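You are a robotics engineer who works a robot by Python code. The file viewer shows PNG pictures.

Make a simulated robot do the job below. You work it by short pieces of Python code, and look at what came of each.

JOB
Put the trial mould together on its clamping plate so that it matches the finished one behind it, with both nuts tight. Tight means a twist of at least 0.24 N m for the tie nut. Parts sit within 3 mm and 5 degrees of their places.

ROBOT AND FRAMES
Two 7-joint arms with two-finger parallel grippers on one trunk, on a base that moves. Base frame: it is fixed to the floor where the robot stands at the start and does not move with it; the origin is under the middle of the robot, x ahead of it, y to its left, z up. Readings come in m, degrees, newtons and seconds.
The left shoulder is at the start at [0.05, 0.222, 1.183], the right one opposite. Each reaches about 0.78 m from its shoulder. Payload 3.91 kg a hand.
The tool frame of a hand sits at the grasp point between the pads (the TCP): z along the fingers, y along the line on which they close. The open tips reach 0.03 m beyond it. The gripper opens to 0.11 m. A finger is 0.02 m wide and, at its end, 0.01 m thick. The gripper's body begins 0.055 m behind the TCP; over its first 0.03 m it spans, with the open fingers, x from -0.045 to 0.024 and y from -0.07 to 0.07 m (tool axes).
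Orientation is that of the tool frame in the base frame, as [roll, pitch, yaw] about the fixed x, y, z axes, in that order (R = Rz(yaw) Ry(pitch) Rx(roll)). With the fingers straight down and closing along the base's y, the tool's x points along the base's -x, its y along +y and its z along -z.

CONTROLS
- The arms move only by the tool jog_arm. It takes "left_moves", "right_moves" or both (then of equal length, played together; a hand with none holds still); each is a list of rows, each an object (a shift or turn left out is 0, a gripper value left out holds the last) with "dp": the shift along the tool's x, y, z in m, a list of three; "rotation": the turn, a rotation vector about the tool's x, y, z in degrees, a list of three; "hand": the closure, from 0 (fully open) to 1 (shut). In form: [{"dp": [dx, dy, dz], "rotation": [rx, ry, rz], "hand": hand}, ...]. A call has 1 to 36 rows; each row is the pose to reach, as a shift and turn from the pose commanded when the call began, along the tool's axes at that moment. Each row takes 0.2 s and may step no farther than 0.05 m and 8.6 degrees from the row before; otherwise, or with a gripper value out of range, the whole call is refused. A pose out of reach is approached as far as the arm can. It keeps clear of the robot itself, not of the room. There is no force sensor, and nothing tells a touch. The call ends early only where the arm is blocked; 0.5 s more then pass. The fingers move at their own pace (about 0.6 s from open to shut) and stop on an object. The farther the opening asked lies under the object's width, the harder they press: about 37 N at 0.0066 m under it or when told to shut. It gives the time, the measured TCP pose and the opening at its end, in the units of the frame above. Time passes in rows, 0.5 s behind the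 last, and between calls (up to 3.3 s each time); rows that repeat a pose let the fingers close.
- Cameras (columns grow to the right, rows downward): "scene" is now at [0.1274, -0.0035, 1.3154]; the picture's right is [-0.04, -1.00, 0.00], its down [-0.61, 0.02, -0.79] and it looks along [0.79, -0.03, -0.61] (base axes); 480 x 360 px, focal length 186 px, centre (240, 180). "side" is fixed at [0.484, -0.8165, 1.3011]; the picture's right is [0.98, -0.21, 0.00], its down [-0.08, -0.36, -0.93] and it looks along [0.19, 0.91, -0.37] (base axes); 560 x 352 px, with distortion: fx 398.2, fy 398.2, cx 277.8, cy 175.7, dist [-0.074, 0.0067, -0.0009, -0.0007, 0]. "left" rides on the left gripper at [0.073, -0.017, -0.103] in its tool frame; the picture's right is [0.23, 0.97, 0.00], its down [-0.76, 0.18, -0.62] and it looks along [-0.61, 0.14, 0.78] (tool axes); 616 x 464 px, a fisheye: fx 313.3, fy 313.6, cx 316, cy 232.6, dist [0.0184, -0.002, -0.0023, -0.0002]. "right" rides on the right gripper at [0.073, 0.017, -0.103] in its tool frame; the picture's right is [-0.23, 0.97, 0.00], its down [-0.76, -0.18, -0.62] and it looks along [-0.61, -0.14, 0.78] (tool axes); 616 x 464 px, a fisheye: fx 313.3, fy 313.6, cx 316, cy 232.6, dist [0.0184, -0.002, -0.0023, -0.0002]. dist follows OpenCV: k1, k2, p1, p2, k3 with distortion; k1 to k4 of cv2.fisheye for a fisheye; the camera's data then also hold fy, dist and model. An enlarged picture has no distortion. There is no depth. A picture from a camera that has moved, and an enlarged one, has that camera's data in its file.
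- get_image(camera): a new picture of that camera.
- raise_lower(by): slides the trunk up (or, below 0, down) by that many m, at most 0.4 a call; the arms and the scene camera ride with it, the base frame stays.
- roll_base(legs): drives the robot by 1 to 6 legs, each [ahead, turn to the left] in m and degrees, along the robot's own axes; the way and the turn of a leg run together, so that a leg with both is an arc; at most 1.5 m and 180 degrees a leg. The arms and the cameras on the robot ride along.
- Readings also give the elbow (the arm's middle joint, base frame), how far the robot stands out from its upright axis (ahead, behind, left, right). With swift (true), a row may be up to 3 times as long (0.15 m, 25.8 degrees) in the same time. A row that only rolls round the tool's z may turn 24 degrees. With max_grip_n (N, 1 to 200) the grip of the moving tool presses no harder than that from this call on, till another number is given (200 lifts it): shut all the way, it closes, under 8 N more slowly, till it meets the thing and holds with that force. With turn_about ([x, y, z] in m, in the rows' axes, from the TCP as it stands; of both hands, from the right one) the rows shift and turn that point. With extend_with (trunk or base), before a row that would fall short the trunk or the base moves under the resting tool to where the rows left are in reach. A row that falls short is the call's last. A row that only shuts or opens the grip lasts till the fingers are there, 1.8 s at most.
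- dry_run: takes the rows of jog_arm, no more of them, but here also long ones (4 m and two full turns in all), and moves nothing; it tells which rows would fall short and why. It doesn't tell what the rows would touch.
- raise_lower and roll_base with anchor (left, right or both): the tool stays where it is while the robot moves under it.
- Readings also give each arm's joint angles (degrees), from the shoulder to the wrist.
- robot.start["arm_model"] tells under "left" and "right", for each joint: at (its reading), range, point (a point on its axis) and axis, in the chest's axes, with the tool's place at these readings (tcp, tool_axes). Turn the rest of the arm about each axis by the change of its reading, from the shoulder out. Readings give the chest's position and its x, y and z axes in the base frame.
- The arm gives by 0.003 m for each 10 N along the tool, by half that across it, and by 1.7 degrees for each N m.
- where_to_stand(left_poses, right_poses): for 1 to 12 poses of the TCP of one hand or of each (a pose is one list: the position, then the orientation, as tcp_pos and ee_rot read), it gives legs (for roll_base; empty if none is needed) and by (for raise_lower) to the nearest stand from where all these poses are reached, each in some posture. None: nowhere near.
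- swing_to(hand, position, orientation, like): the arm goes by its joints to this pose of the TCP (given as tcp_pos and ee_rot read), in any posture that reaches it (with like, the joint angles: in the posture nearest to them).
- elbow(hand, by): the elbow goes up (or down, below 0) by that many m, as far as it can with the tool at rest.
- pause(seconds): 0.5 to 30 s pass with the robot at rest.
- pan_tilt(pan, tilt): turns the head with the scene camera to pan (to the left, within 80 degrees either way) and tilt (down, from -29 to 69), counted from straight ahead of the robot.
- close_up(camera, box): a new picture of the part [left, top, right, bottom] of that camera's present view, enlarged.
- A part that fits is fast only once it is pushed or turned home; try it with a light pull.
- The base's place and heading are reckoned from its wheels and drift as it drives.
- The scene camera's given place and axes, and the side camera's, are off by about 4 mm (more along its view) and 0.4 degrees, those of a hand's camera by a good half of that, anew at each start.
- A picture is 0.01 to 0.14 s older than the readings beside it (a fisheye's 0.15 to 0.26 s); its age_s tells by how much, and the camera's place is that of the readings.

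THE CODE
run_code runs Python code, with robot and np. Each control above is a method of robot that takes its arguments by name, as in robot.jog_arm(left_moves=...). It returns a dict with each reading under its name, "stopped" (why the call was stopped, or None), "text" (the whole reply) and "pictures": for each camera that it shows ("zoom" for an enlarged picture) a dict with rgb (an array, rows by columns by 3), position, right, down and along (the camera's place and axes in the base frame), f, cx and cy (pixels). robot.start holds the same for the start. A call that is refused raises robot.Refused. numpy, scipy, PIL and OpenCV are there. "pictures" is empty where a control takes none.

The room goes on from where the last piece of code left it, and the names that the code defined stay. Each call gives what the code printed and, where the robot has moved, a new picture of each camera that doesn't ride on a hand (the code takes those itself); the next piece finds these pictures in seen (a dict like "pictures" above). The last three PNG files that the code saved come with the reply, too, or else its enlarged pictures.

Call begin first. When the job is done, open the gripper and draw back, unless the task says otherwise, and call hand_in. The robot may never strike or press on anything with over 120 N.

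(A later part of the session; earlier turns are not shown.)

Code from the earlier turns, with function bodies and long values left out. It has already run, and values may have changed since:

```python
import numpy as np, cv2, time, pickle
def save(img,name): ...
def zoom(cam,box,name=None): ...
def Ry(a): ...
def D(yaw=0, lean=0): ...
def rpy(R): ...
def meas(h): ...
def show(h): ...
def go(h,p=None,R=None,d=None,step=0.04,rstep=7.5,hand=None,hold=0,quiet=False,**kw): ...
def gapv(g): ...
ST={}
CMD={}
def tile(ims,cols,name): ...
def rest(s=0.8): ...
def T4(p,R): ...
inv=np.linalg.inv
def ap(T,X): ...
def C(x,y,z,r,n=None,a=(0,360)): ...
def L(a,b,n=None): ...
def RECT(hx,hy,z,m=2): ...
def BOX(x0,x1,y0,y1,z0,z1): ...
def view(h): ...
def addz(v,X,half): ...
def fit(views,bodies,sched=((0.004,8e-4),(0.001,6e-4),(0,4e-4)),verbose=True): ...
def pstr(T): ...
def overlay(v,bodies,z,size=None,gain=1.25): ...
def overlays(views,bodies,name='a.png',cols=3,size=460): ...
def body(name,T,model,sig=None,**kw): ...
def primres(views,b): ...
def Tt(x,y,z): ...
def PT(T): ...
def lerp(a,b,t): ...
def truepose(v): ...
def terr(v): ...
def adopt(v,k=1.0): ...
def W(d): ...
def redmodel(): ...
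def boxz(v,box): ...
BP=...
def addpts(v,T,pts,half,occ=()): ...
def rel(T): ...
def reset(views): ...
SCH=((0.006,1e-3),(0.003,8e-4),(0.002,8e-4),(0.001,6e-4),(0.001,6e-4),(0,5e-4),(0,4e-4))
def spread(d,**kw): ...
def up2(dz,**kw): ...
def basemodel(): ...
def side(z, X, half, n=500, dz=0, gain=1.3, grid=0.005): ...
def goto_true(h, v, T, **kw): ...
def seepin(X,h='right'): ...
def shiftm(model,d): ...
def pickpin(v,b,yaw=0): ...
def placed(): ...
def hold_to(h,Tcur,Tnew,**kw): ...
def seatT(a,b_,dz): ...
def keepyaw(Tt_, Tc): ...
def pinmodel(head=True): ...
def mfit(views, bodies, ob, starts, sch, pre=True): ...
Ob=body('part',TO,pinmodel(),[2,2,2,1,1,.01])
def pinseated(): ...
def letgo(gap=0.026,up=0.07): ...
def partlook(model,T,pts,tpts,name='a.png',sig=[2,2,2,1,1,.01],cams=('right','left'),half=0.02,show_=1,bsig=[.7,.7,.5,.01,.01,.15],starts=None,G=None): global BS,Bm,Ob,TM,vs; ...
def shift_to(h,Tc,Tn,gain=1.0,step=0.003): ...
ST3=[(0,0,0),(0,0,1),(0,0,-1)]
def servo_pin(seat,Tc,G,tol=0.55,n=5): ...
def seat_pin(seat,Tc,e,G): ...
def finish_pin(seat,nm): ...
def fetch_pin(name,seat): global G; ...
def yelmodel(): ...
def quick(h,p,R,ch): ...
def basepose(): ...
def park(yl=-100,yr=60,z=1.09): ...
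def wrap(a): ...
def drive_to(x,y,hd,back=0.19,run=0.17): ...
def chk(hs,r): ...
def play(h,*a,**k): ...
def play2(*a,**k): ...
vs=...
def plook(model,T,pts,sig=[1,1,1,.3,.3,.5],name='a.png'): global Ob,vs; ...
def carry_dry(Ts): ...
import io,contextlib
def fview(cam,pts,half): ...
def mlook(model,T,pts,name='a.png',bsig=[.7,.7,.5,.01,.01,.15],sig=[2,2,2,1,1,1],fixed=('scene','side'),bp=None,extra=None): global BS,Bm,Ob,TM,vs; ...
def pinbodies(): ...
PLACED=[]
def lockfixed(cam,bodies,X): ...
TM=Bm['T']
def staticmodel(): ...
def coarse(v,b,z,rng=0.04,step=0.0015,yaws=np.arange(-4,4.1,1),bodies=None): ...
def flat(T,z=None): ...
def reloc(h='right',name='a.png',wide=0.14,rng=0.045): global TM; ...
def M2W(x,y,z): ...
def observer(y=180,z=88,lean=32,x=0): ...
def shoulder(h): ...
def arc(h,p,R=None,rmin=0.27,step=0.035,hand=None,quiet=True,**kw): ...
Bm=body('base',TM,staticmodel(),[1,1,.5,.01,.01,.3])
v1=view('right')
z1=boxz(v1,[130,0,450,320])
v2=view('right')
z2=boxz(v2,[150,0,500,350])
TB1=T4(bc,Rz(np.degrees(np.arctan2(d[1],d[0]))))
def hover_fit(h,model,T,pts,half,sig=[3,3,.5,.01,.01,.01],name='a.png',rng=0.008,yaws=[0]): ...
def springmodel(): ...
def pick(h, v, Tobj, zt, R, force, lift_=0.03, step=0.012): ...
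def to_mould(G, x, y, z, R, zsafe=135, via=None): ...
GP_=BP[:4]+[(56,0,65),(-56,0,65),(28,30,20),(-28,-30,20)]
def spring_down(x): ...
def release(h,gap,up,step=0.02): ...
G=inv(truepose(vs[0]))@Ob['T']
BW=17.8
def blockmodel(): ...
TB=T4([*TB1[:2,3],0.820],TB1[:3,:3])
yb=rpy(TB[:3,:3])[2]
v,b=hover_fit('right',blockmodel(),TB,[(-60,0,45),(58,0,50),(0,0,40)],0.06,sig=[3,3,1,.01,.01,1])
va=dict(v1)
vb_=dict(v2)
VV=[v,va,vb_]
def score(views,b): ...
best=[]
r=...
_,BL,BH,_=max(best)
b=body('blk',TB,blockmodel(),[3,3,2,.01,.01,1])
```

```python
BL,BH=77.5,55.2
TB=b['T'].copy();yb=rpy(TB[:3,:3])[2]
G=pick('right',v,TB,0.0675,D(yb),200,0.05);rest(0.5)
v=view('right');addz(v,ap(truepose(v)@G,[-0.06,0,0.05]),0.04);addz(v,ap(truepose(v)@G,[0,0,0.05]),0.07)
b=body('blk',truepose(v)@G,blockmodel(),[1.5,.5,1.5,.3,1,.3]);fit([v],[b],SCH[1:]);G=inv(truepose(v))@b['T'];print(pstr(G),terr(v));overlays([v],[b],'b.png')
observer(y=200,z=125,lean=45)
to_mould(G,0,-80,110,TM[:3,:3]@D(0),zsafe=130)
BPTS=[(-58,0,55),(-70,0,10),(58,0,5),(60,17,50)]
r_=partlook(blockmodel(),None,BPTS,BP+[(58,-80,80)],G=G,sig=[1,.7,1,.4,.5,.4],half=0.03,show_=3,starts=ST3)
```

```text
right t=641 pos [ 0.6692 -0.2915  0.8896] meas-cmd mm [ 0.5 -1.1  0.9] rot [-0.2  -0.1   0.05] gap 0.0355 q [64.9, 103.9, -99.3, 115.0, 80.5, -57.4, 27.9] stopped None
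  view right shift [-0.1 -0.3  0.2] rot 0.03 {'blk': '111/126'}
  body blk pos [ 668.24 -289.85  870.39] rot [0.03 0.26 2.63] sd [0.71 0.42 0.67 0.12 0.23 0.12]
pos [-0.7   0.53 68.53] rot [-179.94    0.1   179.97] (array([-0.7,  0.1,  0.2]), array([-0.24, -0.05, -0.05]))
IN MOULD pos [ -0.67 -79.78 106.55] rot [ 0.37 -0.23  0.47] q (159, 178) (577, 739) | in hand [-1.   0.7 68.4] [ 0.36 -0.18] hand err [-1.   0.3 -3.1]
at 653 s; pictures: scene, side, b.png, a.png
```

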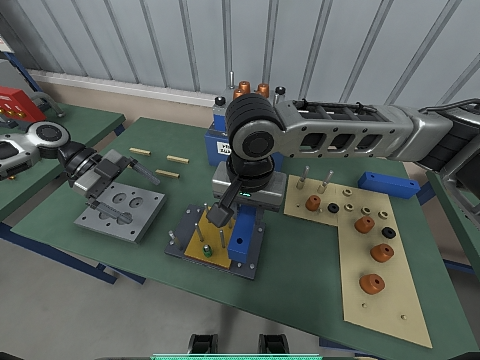

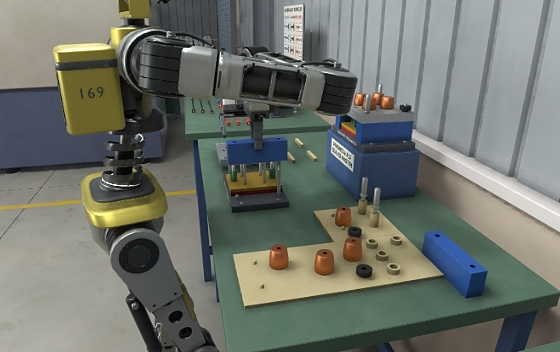

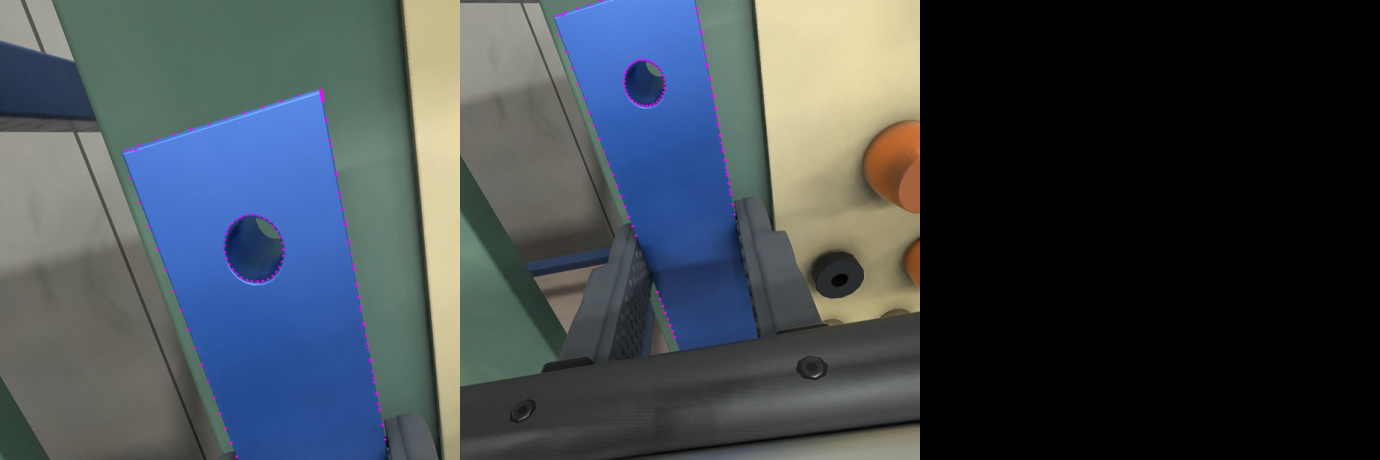

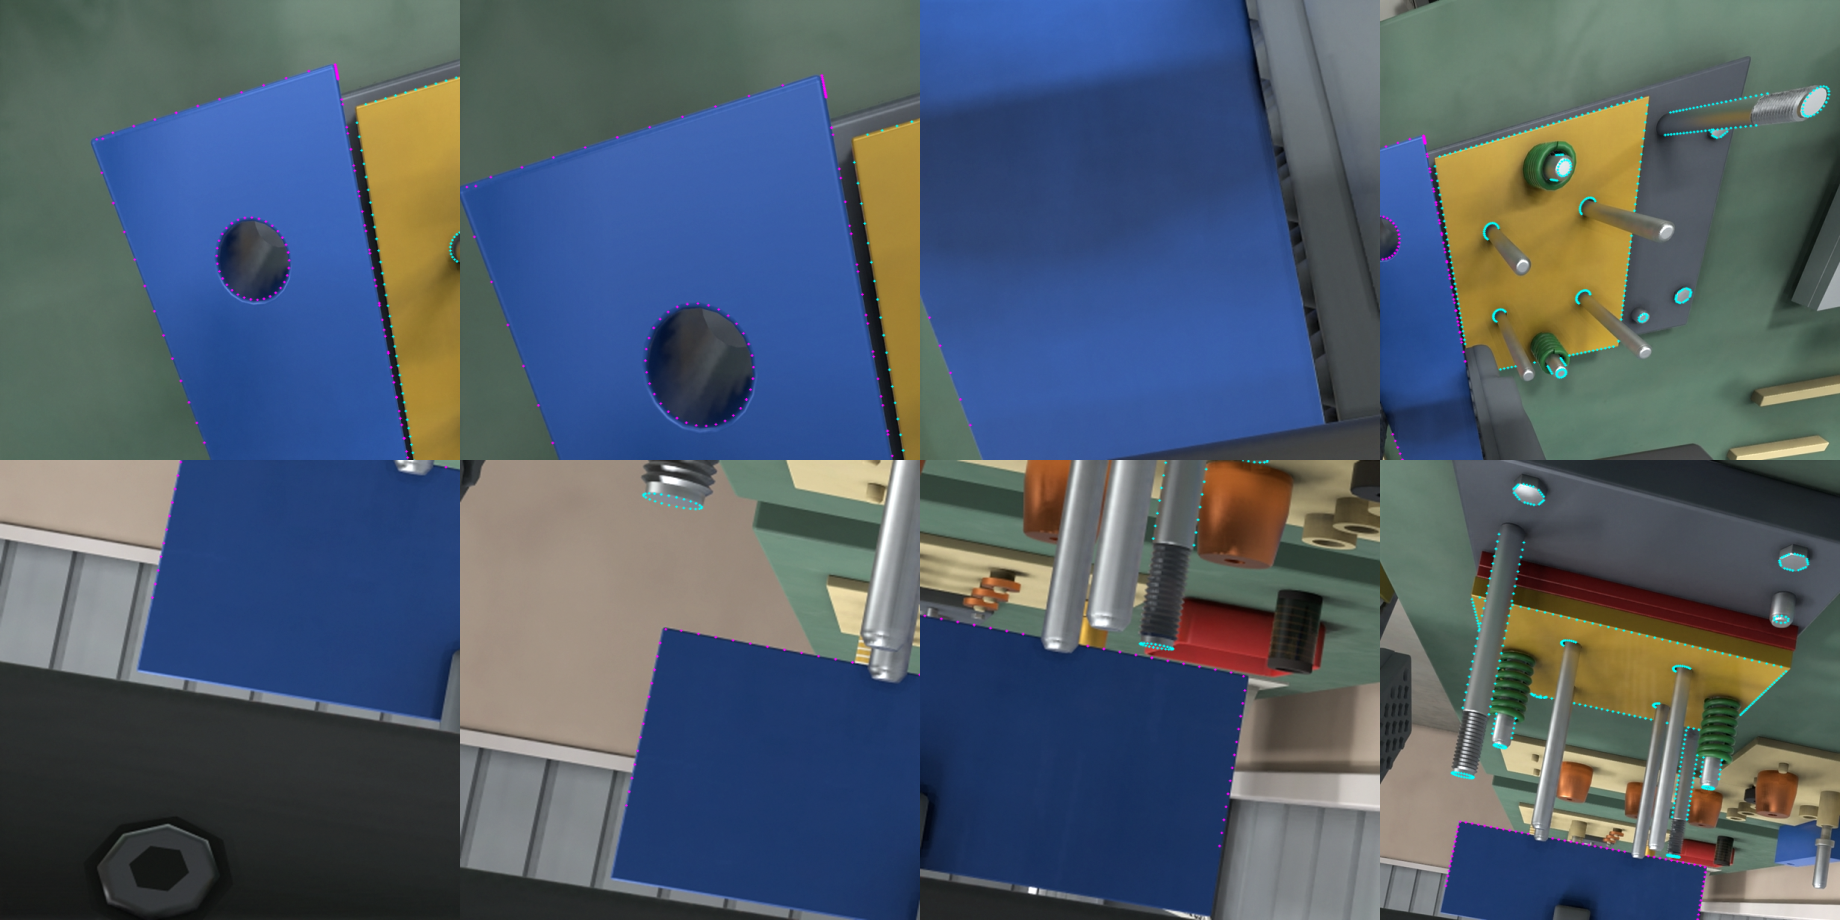

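```python
def blocklook(name='a.png',sig=[.7,.5,.8,.3,.4,.3]):
    global G
    r=partlook(blockmodel(),None,BPTS,BP+[(RODX,BY,80)],G=G,sig=sig,half=0.03,show_=1,starts=ST3,name=name)
    e=ap(r,[RODX*1e-3,0,0])*1e3-[RODX,BY,0];d=ap(r,[-RODX*1e-3,0,0])*1e3-[-RODX,BY,0];print('   rod hole',np.round(e,2),'dowel hole',np.round(d,2));return r,e,d
def correct(h,Tc,Tn,gp=0.85,gr=0.7,step=0.003):
    p,R=lerp(PT(Tc),PT(Tn),1);R=lerp(PT(Tc),PT(Tn),gr)[1];p=Tc[:3,3]+(Tn[:3,3]-Tc[:3,3])*[gp,gp,1]
    hold_to(h,Tc,T4(p,R),step=step,rstep=0.6,quiet=True)
def block_on():
    global G
    G=inv(truepose(vs[0]))@Ob['T']
    for i in range(5):
        correct('right',Ob['T'],TM@Tt(0,BY,105));rest(0.6);r,e,d=blocklook(None)
        if np.hypot(*e[:2])<0.6 and np.abs(rpy(r[:3,:3])[:2]).max()<0.45: break
    assert np.hypot(*e[:2])<0.9
    go('right',d=TM[:3,:3]@np.r_[-e[:2]*0.5,94-e[2]]*1e-3,step=0.002,quiet=True);rest(0.6);return blocklook()
RODX,BY=58,-80
r,e,d=block_on()
```

```text
IN MOULD pos [  0.08 -80.17 104.96] rot [ 0.33 -0.21 -0.04] q (160, 179) (595, 740) | in hand [-1.   0.7 68.3] [ 0.36 -0.18] hand err [-1.1 -0.1 -3.1]
   rod hole [  0.08  -0.21 105.17] dowel hole [  0.08  -0.12 104.75]
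IN MOULD pos [  0.43 -79.85  94.85] rot [-0.07 -0.18 -0.01] q (155, 180) (589, 714) | in hand [-1.   0.7 68.4] [ 0.33 -0.18] hand err [-0.7  0.7 -1.8]
   rod hole [ 0.43  0.14 95.03] dowel hole [ 0.43  0.17 94.66]
at 657 s; pictures: scene, side, a.png
```

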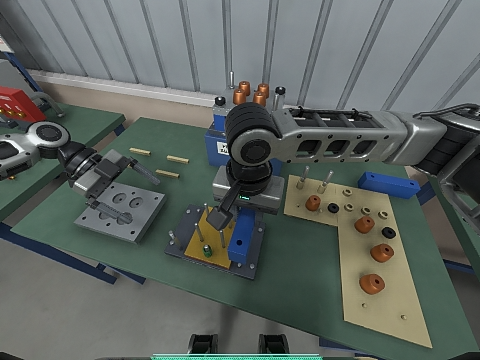

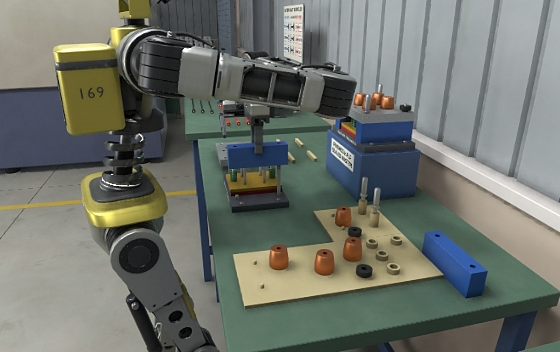

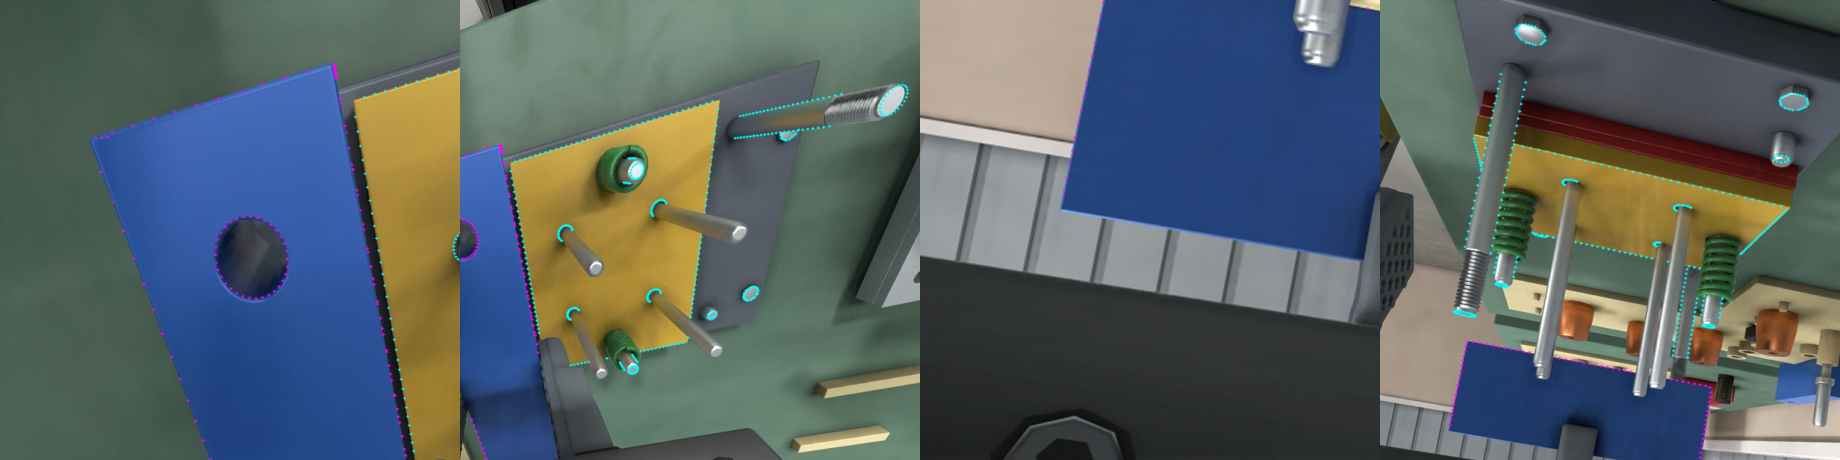

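```python
def block_down():
    for z in(55,13.5):
        correct('right',Ob['T'],TM@Tt(0,BY,z),gp=0.6,gr=0.5,step=0.005);rest(0.6);r,e,d=blocklook(None);assert abs(r[2,3]*1e3-z)<2.5
    if np.hypot(*d[:2])>0.8:
        correct('right',Ob['T'],TM@Tt(0,BY,13));rest(0.6);r,e,d=blocklook(None)
    correct('right',Ob['T'],TM@Tt(0,BY,-1.2),gp=0.5,gr=0.3,step=0.002);rest(0.6);return blocklook()
r,e,d=block_down()
```

```text
LAG right 16.8 ["right joints allow a turn about the tool's z of: [70.0, -280.0]"]
Traceback (most recent call last):
  File "code98", line 8, in correct
    hold_to(h,Tc,T4(p,R),step=step,rstep=0.6,quiet=True)
    ~~~~~~~^^^^^^^^^^^^^^^^^^^^^^^^^^^^^^^^^^^^^^^^^^^^^
  File "code59", line 17, in hold_to
    def hold_to(h,Tcur,Tnew,**kw): return go(h,*PT(Tnew@inv(Tcur)@T4(*CMD[h])),**kw)
                                          ~~^^^^^^^^^^^^^^^^^^^^^^^^^^^^^^^^^^^^^^^^
  File "code73", line 10, in play
    def play(h,*a,**k): r=_play(h,*a,**k);chk([h],r);return r
                                          ~~~^^^^^^^
  File "code73", line 9, in chk
    if e>0.012: raise Halt('%s is %.0f mm off'%(h,e*1e3))
                ^^^^^^^^^^^^^^^^^^^^^^^^^^^^^^^^^^^^^^^^^
Halt: right is 17 mm off
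at 660 s; pictures: scene, side
```

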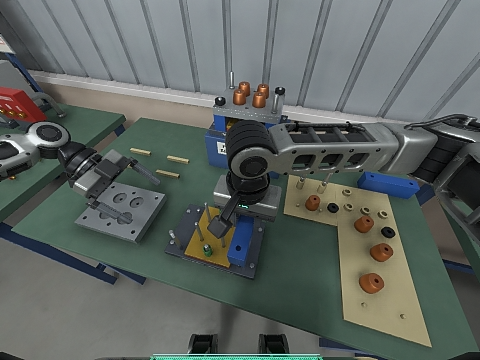

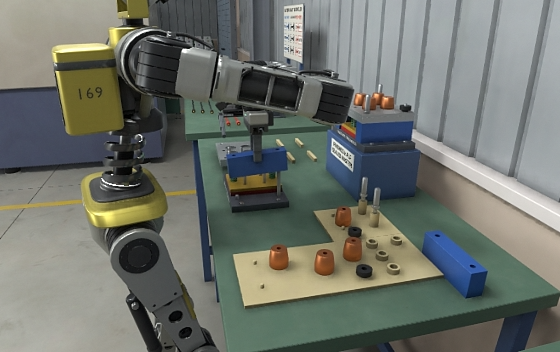

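```python
show('right')
z=zoom('side',[210,130,304,215],'b.png')
dz=meas('right')[0][2]-CMD['right'][0][2]
go('right',d=[0,0,dz],step=0.005);rest(0.6)
r=partlook(blockmodel(),None,BPTS,BP+[(RODX,BY,80)],G=G,sig=[3,.7,6,.4,5,.4],half=0.03,show_=3,starts=[(0,0,0),(0,0,4),(0,0,8),(0,0,12)])
```

```text
right t=660 pos [0.6017 0.1723 0.9821] meas-cmd mm [-2.1  0.8 16.6] rot [-0.26 -0.53 -0.25] gap 0.0358 q [76.0, 19.3, -87.0, 117.8, 77.5, -95.1, 113.8] stopped None
right t=662 pos [0.6003 0.1713 0.9828] meas-cmd mm [-3.5 -0.2  0.7] rot [-0.17  0.17  0.05] gap 0.0358 q [75.9, 19.6, -87.2, 117.7, 78.0, -94.6, 113.2] stopped None
IN MOULD pos [ -2.64 -79.32  80.44] rot [0.06 0.43 0.16] q (220, 338) (540, 705) | in hand [-0.7  1.  61.7] [ 0.09 -0.15] hand err [-3.   1.   0.2]
at 662 s; pictures: scene, side, b.png, a.png
```

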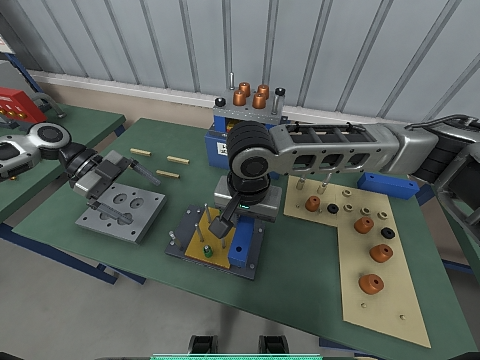

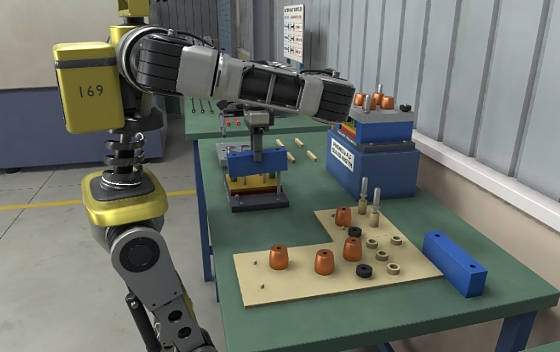

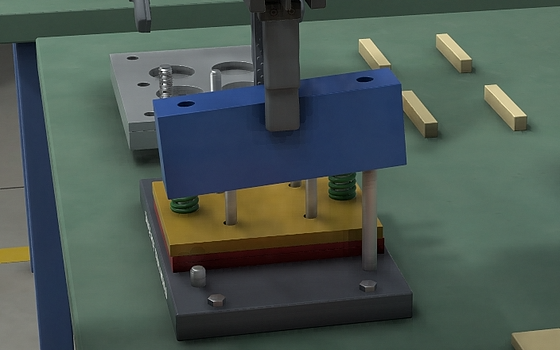

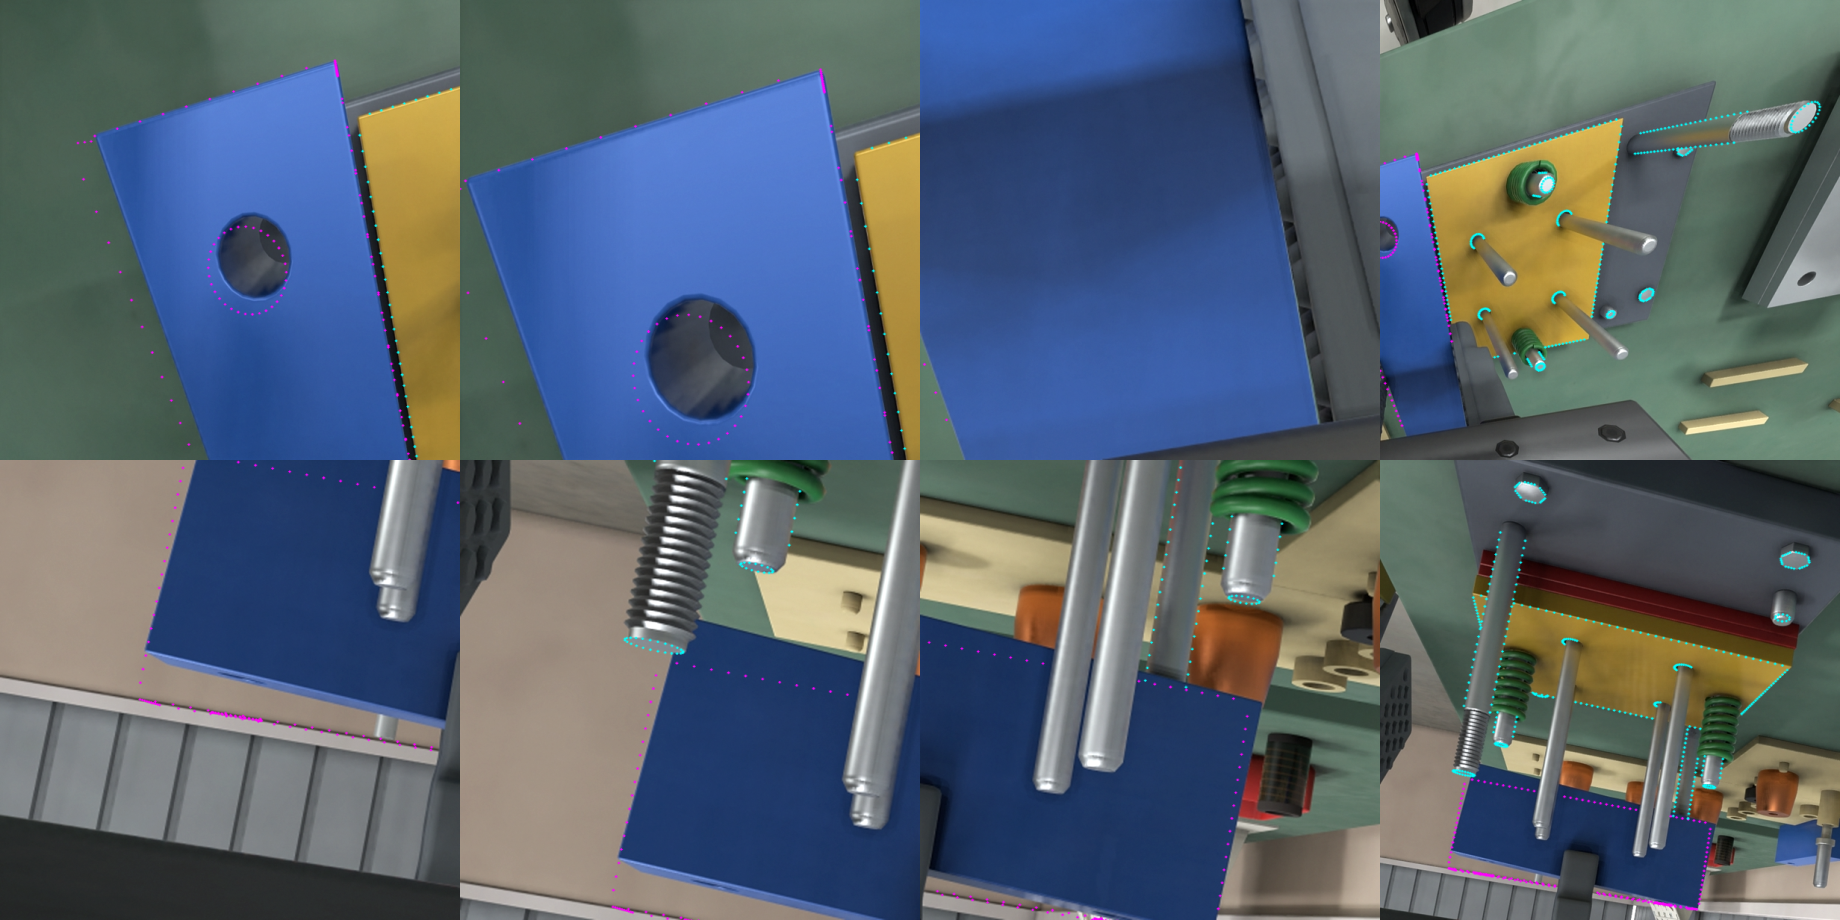

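```python
def multistart(views,bodies,ob,Ts):
    fixed=[dict(b,prims=[],sig=None) for b in bodies if b is not ob];sv_=[(v['T'].copy(),v['T0'].copy(),v['sig']) for v in views];best=None
    for T in Ts:
        for v,s in zip(views,sv_): v['T']=s[0].copy();v['T0']=s[0].copy();v['sig']=np.r_[[5e-5]*3,[1e-4]*3]
        ob['T']=T.copy();fit(views,[ob]+fixed,((0.003,1e-3),(0.002,8e-4),(0.001,6e-4),(0,4e-4)),verbose=False);sc=score(views,ob)
        if best is None or sc>best[0]: best=(sc,ob['T'].copy())
    for v,s in zip(views,sv_): v['T']=s[1].copy();v['T0']=s[1];v['sig']=s[2];v['Tinit']=s[0]
    ob['T']=best[1];fit(views,bodies,((0.0006,5e-4),(0,4e-4),(0,4e-4)))
def about(p,R): return W(p)@T4([0,0,0],R)@W(-np.array(p))
reset(vs);fit(vs,[Bm]+[dict(Ob,prims=[],sig=None,grow=0.006)]+placed(),SCH[2:],verbose=False);TM=Bm['T']
Ob=body('part',TM,blockmodel(),[2,.7,2,.4,1.5,.4]);BS=[Ob,Bm]+placed()
multistart(vs,BS,Ob,[TM@about([0.058,-0.08,0.08],Ry(-a))@Tt(0,-80,z) for a in(3,4.5,6) for z in(78,81)])
r=inv(Bm['T'])@Ob['T'];print(pstr(r),ap(r,[0.058,0,0])*1e3,'in hand',pstr(inv(truepose(vs[0]))@Ob['T']))
tile([overlay(v,BS,v['zs'][k],460) for v in vs for k in(0,2,-1)],3,'a.png')
```

```text
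view right shift [0.2 0.4 0. ] rot 0.27 {'part': '102/119', 'base': '276/349'}
  view left shift [-0.2 -0.3  0.1] rot 0.11 {'part': '129/210', 'base': '265/354'}
  body part pos [604.18 172.99 915.24] rot [-0.42 -3.61  1.43] sd [0.44 0.35 0.35 0.05 0.02 0.07]
  body base pos [601.47 252.62 840.1 ] rot [-0.03 -0.04  1.56] sd [0.41 0.35 0.35 0.01 0.01 0.06]
pos [  0.59 -79.7   75.11] rot [-0.39 -3.58 -0.13] [ 58.4762 -79.8386  78.7235] in hand pos [-3.9   0.49 67.2 ] rot [ 179.78    4.15 -179.99]
at 662 s; pictures: a.png
```

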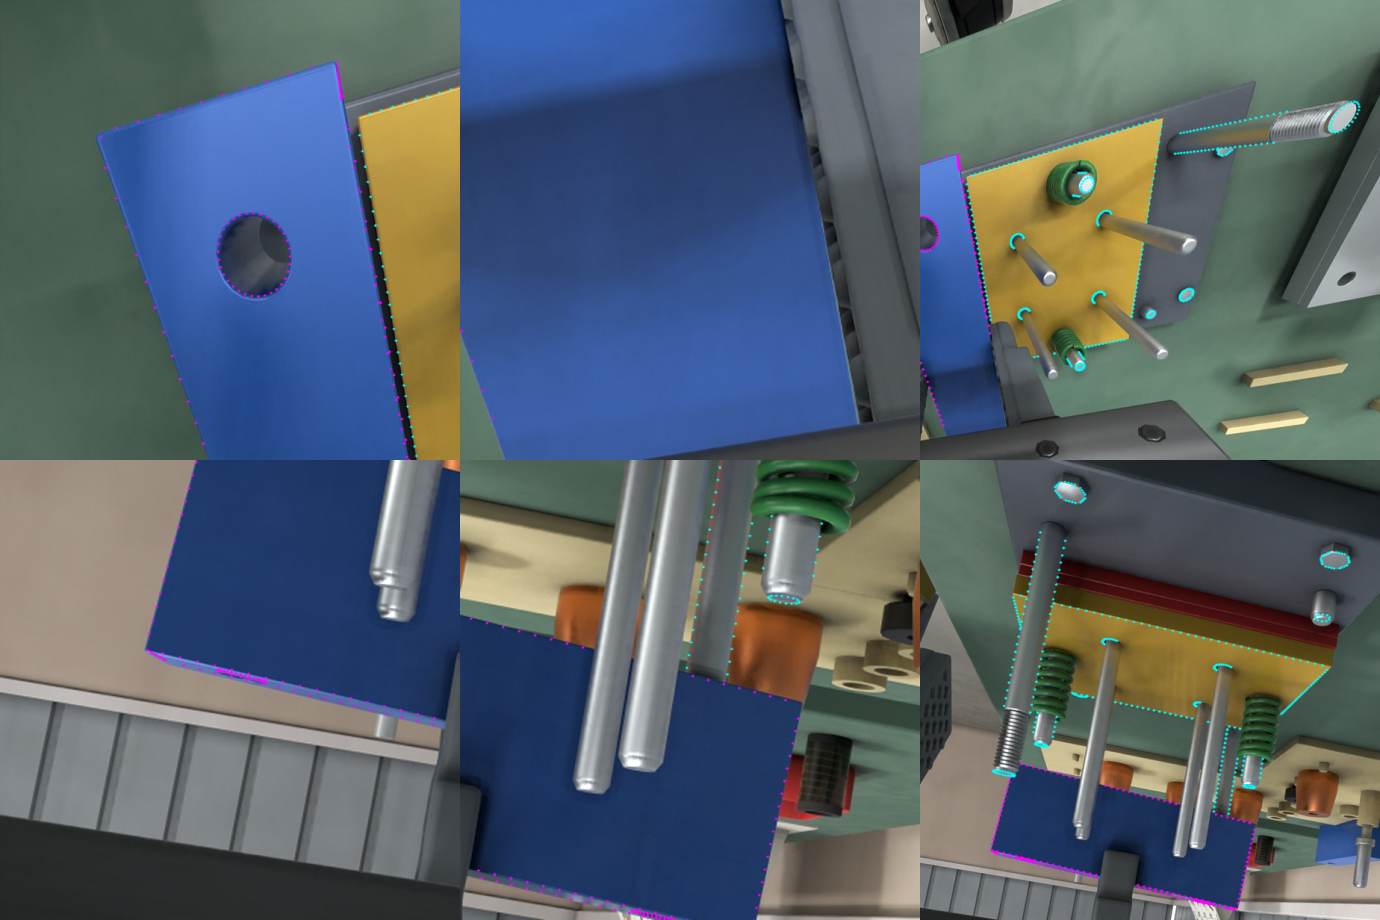

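```python
TM=Bm['T'];G=inv(truepose(vs[0]))@Ob['T'];OFF=np.array([-0.0008,0.0003,-0.0025])
Tn=TM@Tt(0,-80,80)@inv(G);go('right',Tn[:3,3]-OFF,Tn[:3,:3],step=0.001,rstep=0.6,quiet=True)
go('right',d=[0,0,0.004],step=0.001);rest(0.6)
def blocklook2(name='a.png',tilts=(0,-1.5,1.5)):
    global vs,Ob,Bm,TM,BS,G
    T=T4(*meas('right'))@G;Ob=body('part',T,blockmodel(),[1.5,.6,1.5,.4,1.2,.4]);Bm=body('base',TM,staticmodel(),[.7,.7,.5,.01,.01,.15]);BS=[Ob,Bm]+placed();vs=[]
    for h in('right','left'):
        v=view(h)
        for X in BPTS: addz(v,ap(T,np.array(X)*1e-3),0.03)
        addpts(v,TM,BP+[(RODX,BY,80)],0.022,[Ob]);addz(v,ap(TM,[0,0,0.04]),0.11);vs.append(v)
    with contextlib.redirect_stdout(io.StringIO()):
        fit(vs,BS[1:]+[dict(Ob,prims=[],sig=None,grow=0.004)],SCH[1:-2]);Tp=truepose(vs[0])
        multistart(vs,BS,Ob,[Tp@about([0,0,0.021],Ry(a))@G for a in tilts])
    TM=Bm['T'];G=inv(truepose(vs[0]))@Ob['T'];r=inv(TM)@Ob['T']
    e=ap(r,[RODX*1e-3,0,0])*1e3-[RODX,BY,0];d=ap(r,[-RODX*1e-3,0,0])*1e3-[-RODX,BY,0]
    print(pstr(r),Ob['q'],'rod hole',np.round(e,2),'dowel',np.round(d[:2],2),'| in hand pitch %.2f'%rpy(G[:3,:3])[1],'hand err',*terr(vs[0]))
    if name: tile([overlay(v,BS,v['zs'][k],460) for v in vs for k in(0,-1)],4,name)
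    return r,e,d
r,e,d=blocklook2()
```

```text
right t=667 pos [0.6052 0.1719 0.9923] meas-cmd mm [-0.2  0.2 -1.6] rot [-0.48 -0.33  0.04] gap 0.0358 q [76.0, 20.5, -84.9, 116.2, 81.9, -94.8, 110.3] stopped None
pos [  0.22 -79.33  84.77] rot [ 0.65 -0.05  0.01] (301, 328) rod hole [ 0.22  0.68 84.82] dowel [0.22 0.67] | in hand pitch 4.00 hand err [-0.5 -0.  -1.3] [ 0.21 -0.2   0.21]
at 667 s; pictures: scene, side, a.png
```

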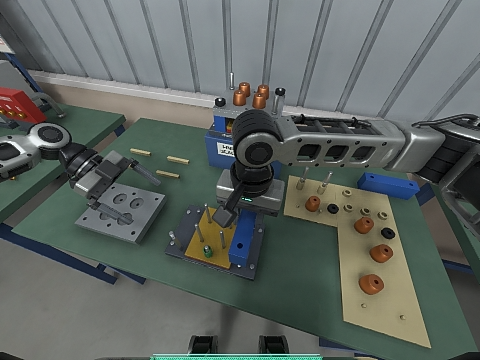

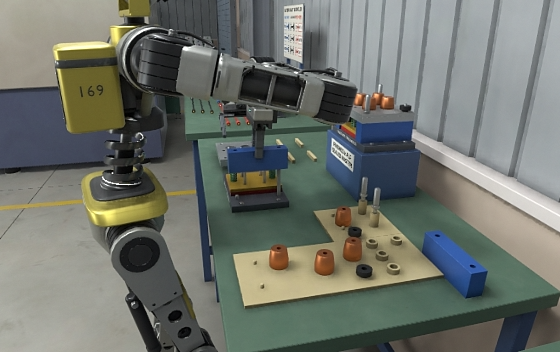

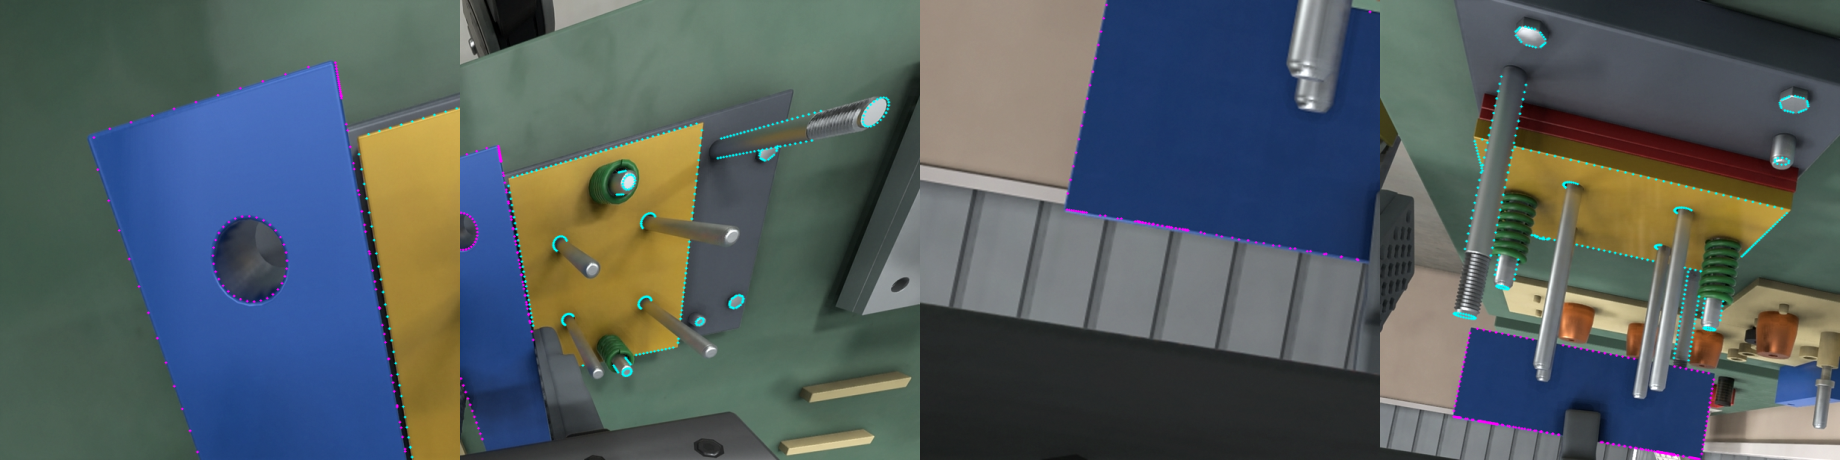

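```python
def block_steps(zend,dz=4,gp=0.8):
    global r,e,d
    while r[2,3]*1e3>zend+0.8:
        z0=r[2,3]*1e3;z=max(zend,z0-dz);p0=rpy(G[:3,:3])[1]
        correct('right',Ob['T'],TM@Tt(0,BY,z),gp=gp,gr=0.6,step=0.0015);rest(0.5);r,e,d=blocklook2(None,(0,-1))
        if r[2,3]*1e3>z+2.2 or abs(rpy(G[:3,:3])[1]-p0)>0.6: print('catching');return False
    return True
correct('right',Ob['T'],TM@Tt(0,BY,84));rest(0.5);r,e,d=blocklook2(None,(0,))
ok=block_steps(66)
```

```text
pos [ -0.34 -80.01  83.61] rot [ 0.41 -0.03  0.26] (279, 329) rod hole [-0.34  0.26 83.64] dowel [-0.34 -0.27] | in hand pitch 3.96 hand err [-0.7 -0.4 -1.2] [ 0.35 -0.25  0.44]
pos [  0.15 -79.67  79.95] rot [ 0.26  0.3  -0.02] (286, 335) rod hole [ 0.14  0.31 79.64] dowel [0.15 0.36] | in hand pitch 3.96 hand err [-0.   0.  -0.7] [0.27 0.06 0.28]
pos [  0.34 -78.92  77.66] rot [ 0.98 -0.14 -0.07] (278, 330) rod hole [ 0.34  1.01 77.81] dowel [0.34 1.15] | in hand pitch 4.00 hand err [0.  0.1 0.6] [ 0.47 -0.16  0.2 ]
pos [  0.46 -80.64  76.7 ] rot [-1.19 -1.97  0.37] (248, 325) rod hole [ 0.42 -0.26 78.69] dowel [ 0.49 -1.01] | in hand pitch 5.44 hand err [-1.7  1.   3.2] [ 0.33 -0.64  0.32]
catching
at 674 s; pictures: scene, side, 2854_zoom.png, 2855_zoom.png, 2856_zoom.png
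```

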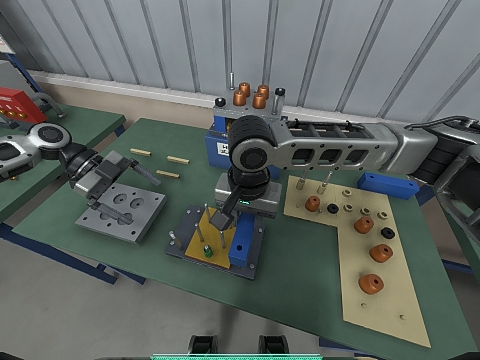

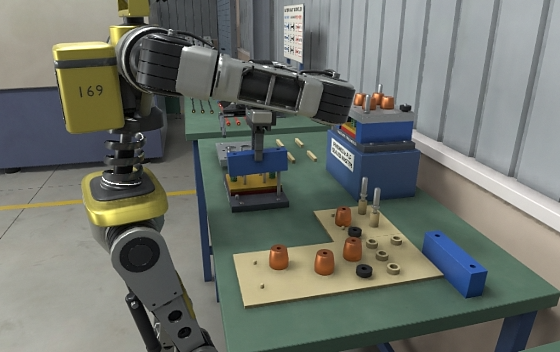

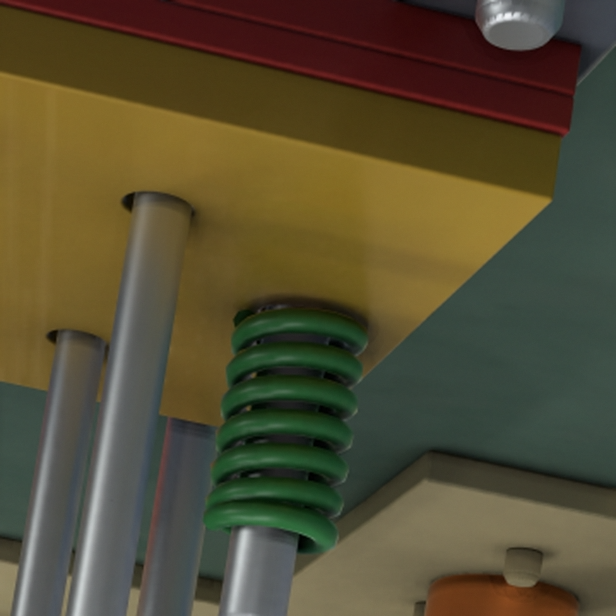

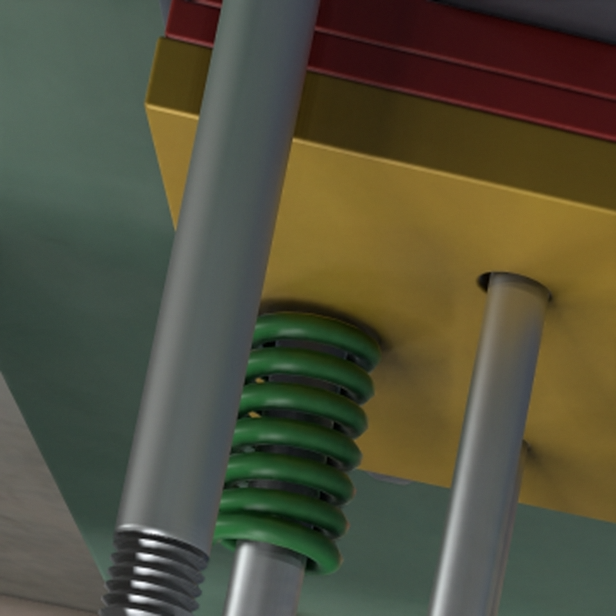

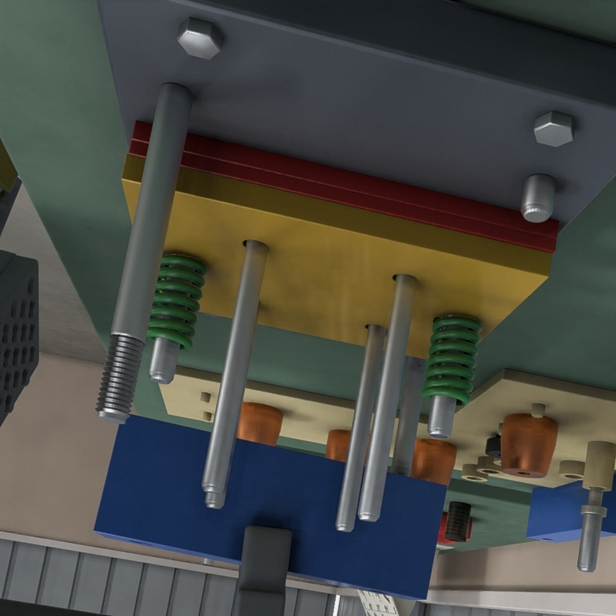

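```python
def relevel(z):
    global r,e,d
    Tn=TM@Tt(-0.1,BY,z)@inv(G);go('right',Tn[:3,3]-OFF,Tn[:3,:3],step=0.001,rstep=0.5,quiet=True);rest(0.5);r,e,d=blocklook2(None,(0,1))
OFF=np.array([-0.0003,0,-0.001])
relevel(82)
for i in range(3):
    if np.hypot(e[0]+0.1,e[1])<0.35 and np.abs(rpy(r[:3,:3])[:2]).max()<0.45: break
    correct('right',Ob['T'],TM@Tt(-0.1,BY,81.5),gp=0.8,gr=0.7);rest(0.5);r,e,d=blocklook2(None,(0,))
def dither(h,rad,dz,n=8,turns=1):
    p,R=CMD[h];N=n*turns;P_=[(p+[rad*np.cos(2*np.pi*k/n)*min(1,(k+1)/2),rad*np.sin(2*np.pi*k/n)*min(1,(k+1)/2),dz*min(1,(k+1)/2)],R) for k in range(N)]+[(p+[0,0,dz],R)];play(h,P_)
go('right',d=[0,0,(78.9-e[2])*1e-3],step=0.001,quiet=True)
dither('right',0.0007,-0.0012);rest(0.5);r,e,d=blocklook2('a.png',(0,-1))
```

```text
pos [  0.14 -78.71  81.18] rot [ 0.62 -0.35  0.01] (249, 329) rod hole [ 0.14  1.31 81.53] dowel [0.14 1.28] | in hand pitch 5.56 hand err [-0.5  0.7 -1.4] [ 0.11 -0.23  0.09]
pos [  0.2  -80.06  81.  ] rot [0.16 0.16 0.08] (274, 327) rod hole [ 0.2   0.02 80.84] dowel [ 0.2  -0.14] | in hand pitch 5.39 hand err [ 0.5  0.2 -1.5] [-0.04 -0.14  0.2 ]
pos [  0.24 -79.64  79.41] rot [0.5  0.24 0.14] (278, 327) rod hole [ 0.24  0.51 79.16] dowel [0.24 0.22] | in hand pitch 5.47 hand err [0.9 0.4 0.1] [-0.08  0.02  0.17]
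at 682 s; pictures: scene, side, a.png
```

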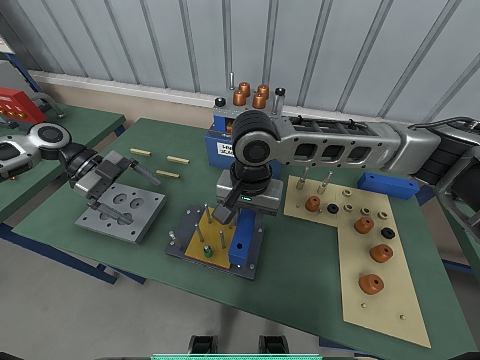

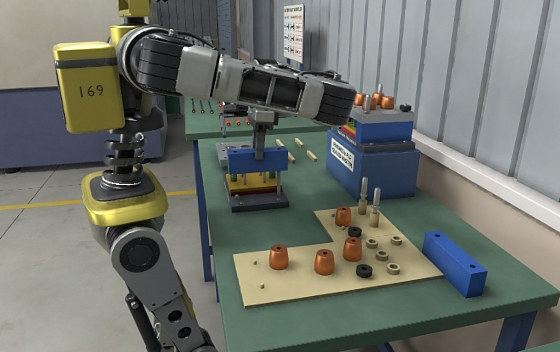

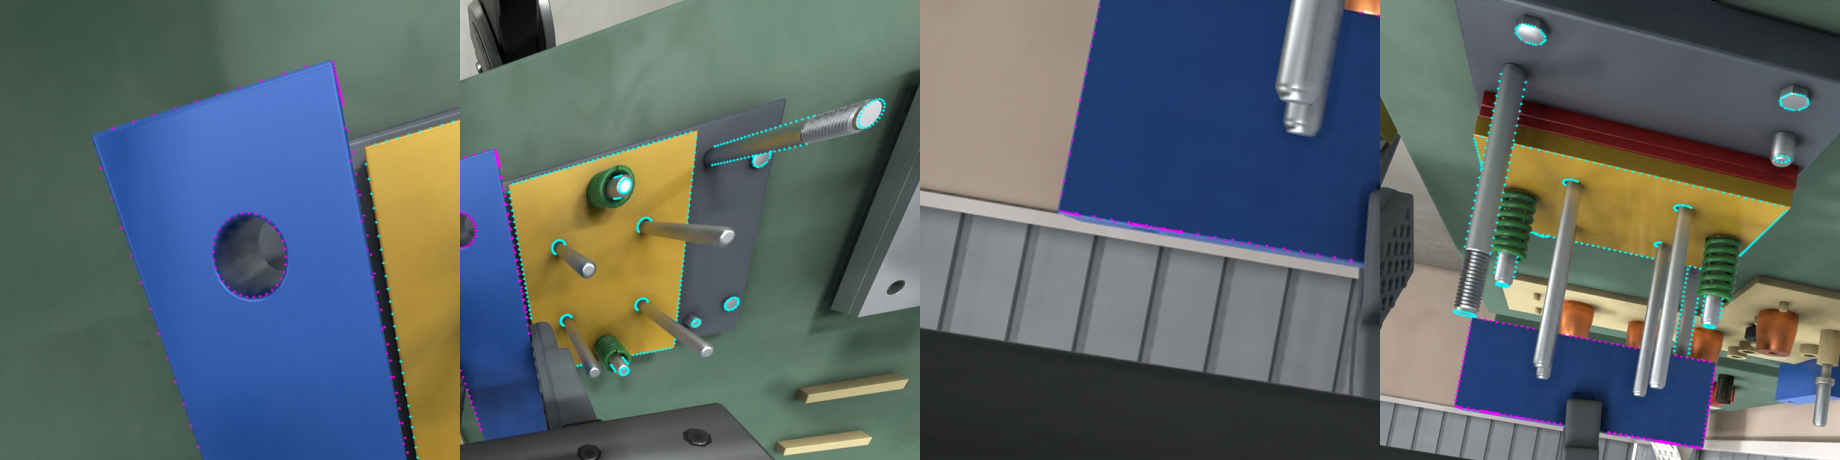

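```python
go('right',d=[-0.0005,-0.0004,0],quiet=True)
dither('right',0.0009,-0.0007,n=10);rest(0.5);r,e,d=blocklook2(None,(0,-1))
for i in range(3):
    if e[2]<78.0 or abs(rpy(r[:3,:3])[1])>1.0: break
    go('right',d=TM[:3,:3]@[-(e[0]+0.15)*1e-3*0.8,-e[1]*1e-3*0.8,0],quiet=True)
    dither('right',0.0009,-0.0004,n=10);rest(0.5);r,e,d=blocklook2(None,(0,-1))
save(zoom('side',[215,135,309,215]),'a.png')
```

```text
pos [ -0.87 -79.82  77.89] rot [ 0.68 -0.05  0.27] (258, 327) rod hole [-0.87  0.45 77.94] dowel [-0.87 -0.09] | in hand pitch 5.59 hand err [-0.1  0.4 -0.9] [ 0.09 -0.15  0.25]
at 685 s; pictures: scene, side, a.png
```

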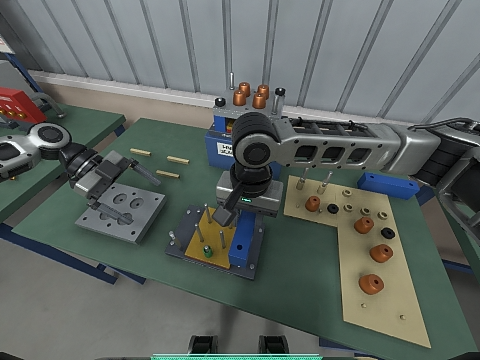

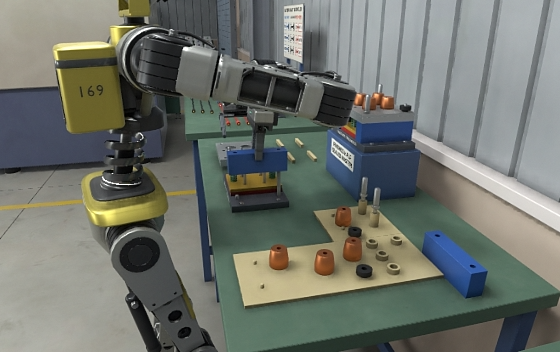

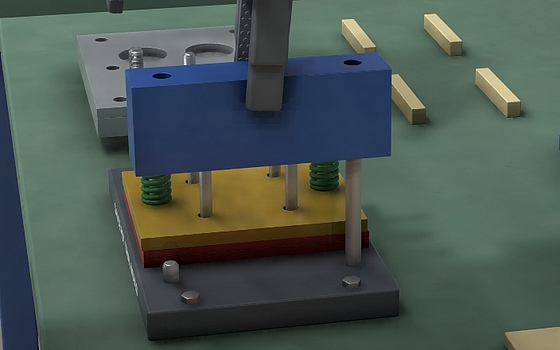

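```python
go('right',d=[0.0003,-0.0002,0],quiet=True)
dither('right',0.0006,-0.002,n=8);rest(0.5);r,e,d=blocklook2(None,(0,-1))
```

```text
pos [ -0.25 -80.11  77.32] rot [ 0.35 -0.61  0.22] (253, 327) rod hole [-0.25  0.11 77.93] dowel [-0.24 -0.34] | in hand pitch 5.61 hand err [-0.6  0.2  0.7] [ 0.14 -0.69  0.25]
at 688 s; pictures: scene, side, 3024_zoom.png, 3025_zoom.png, 3026_zoom.png
```

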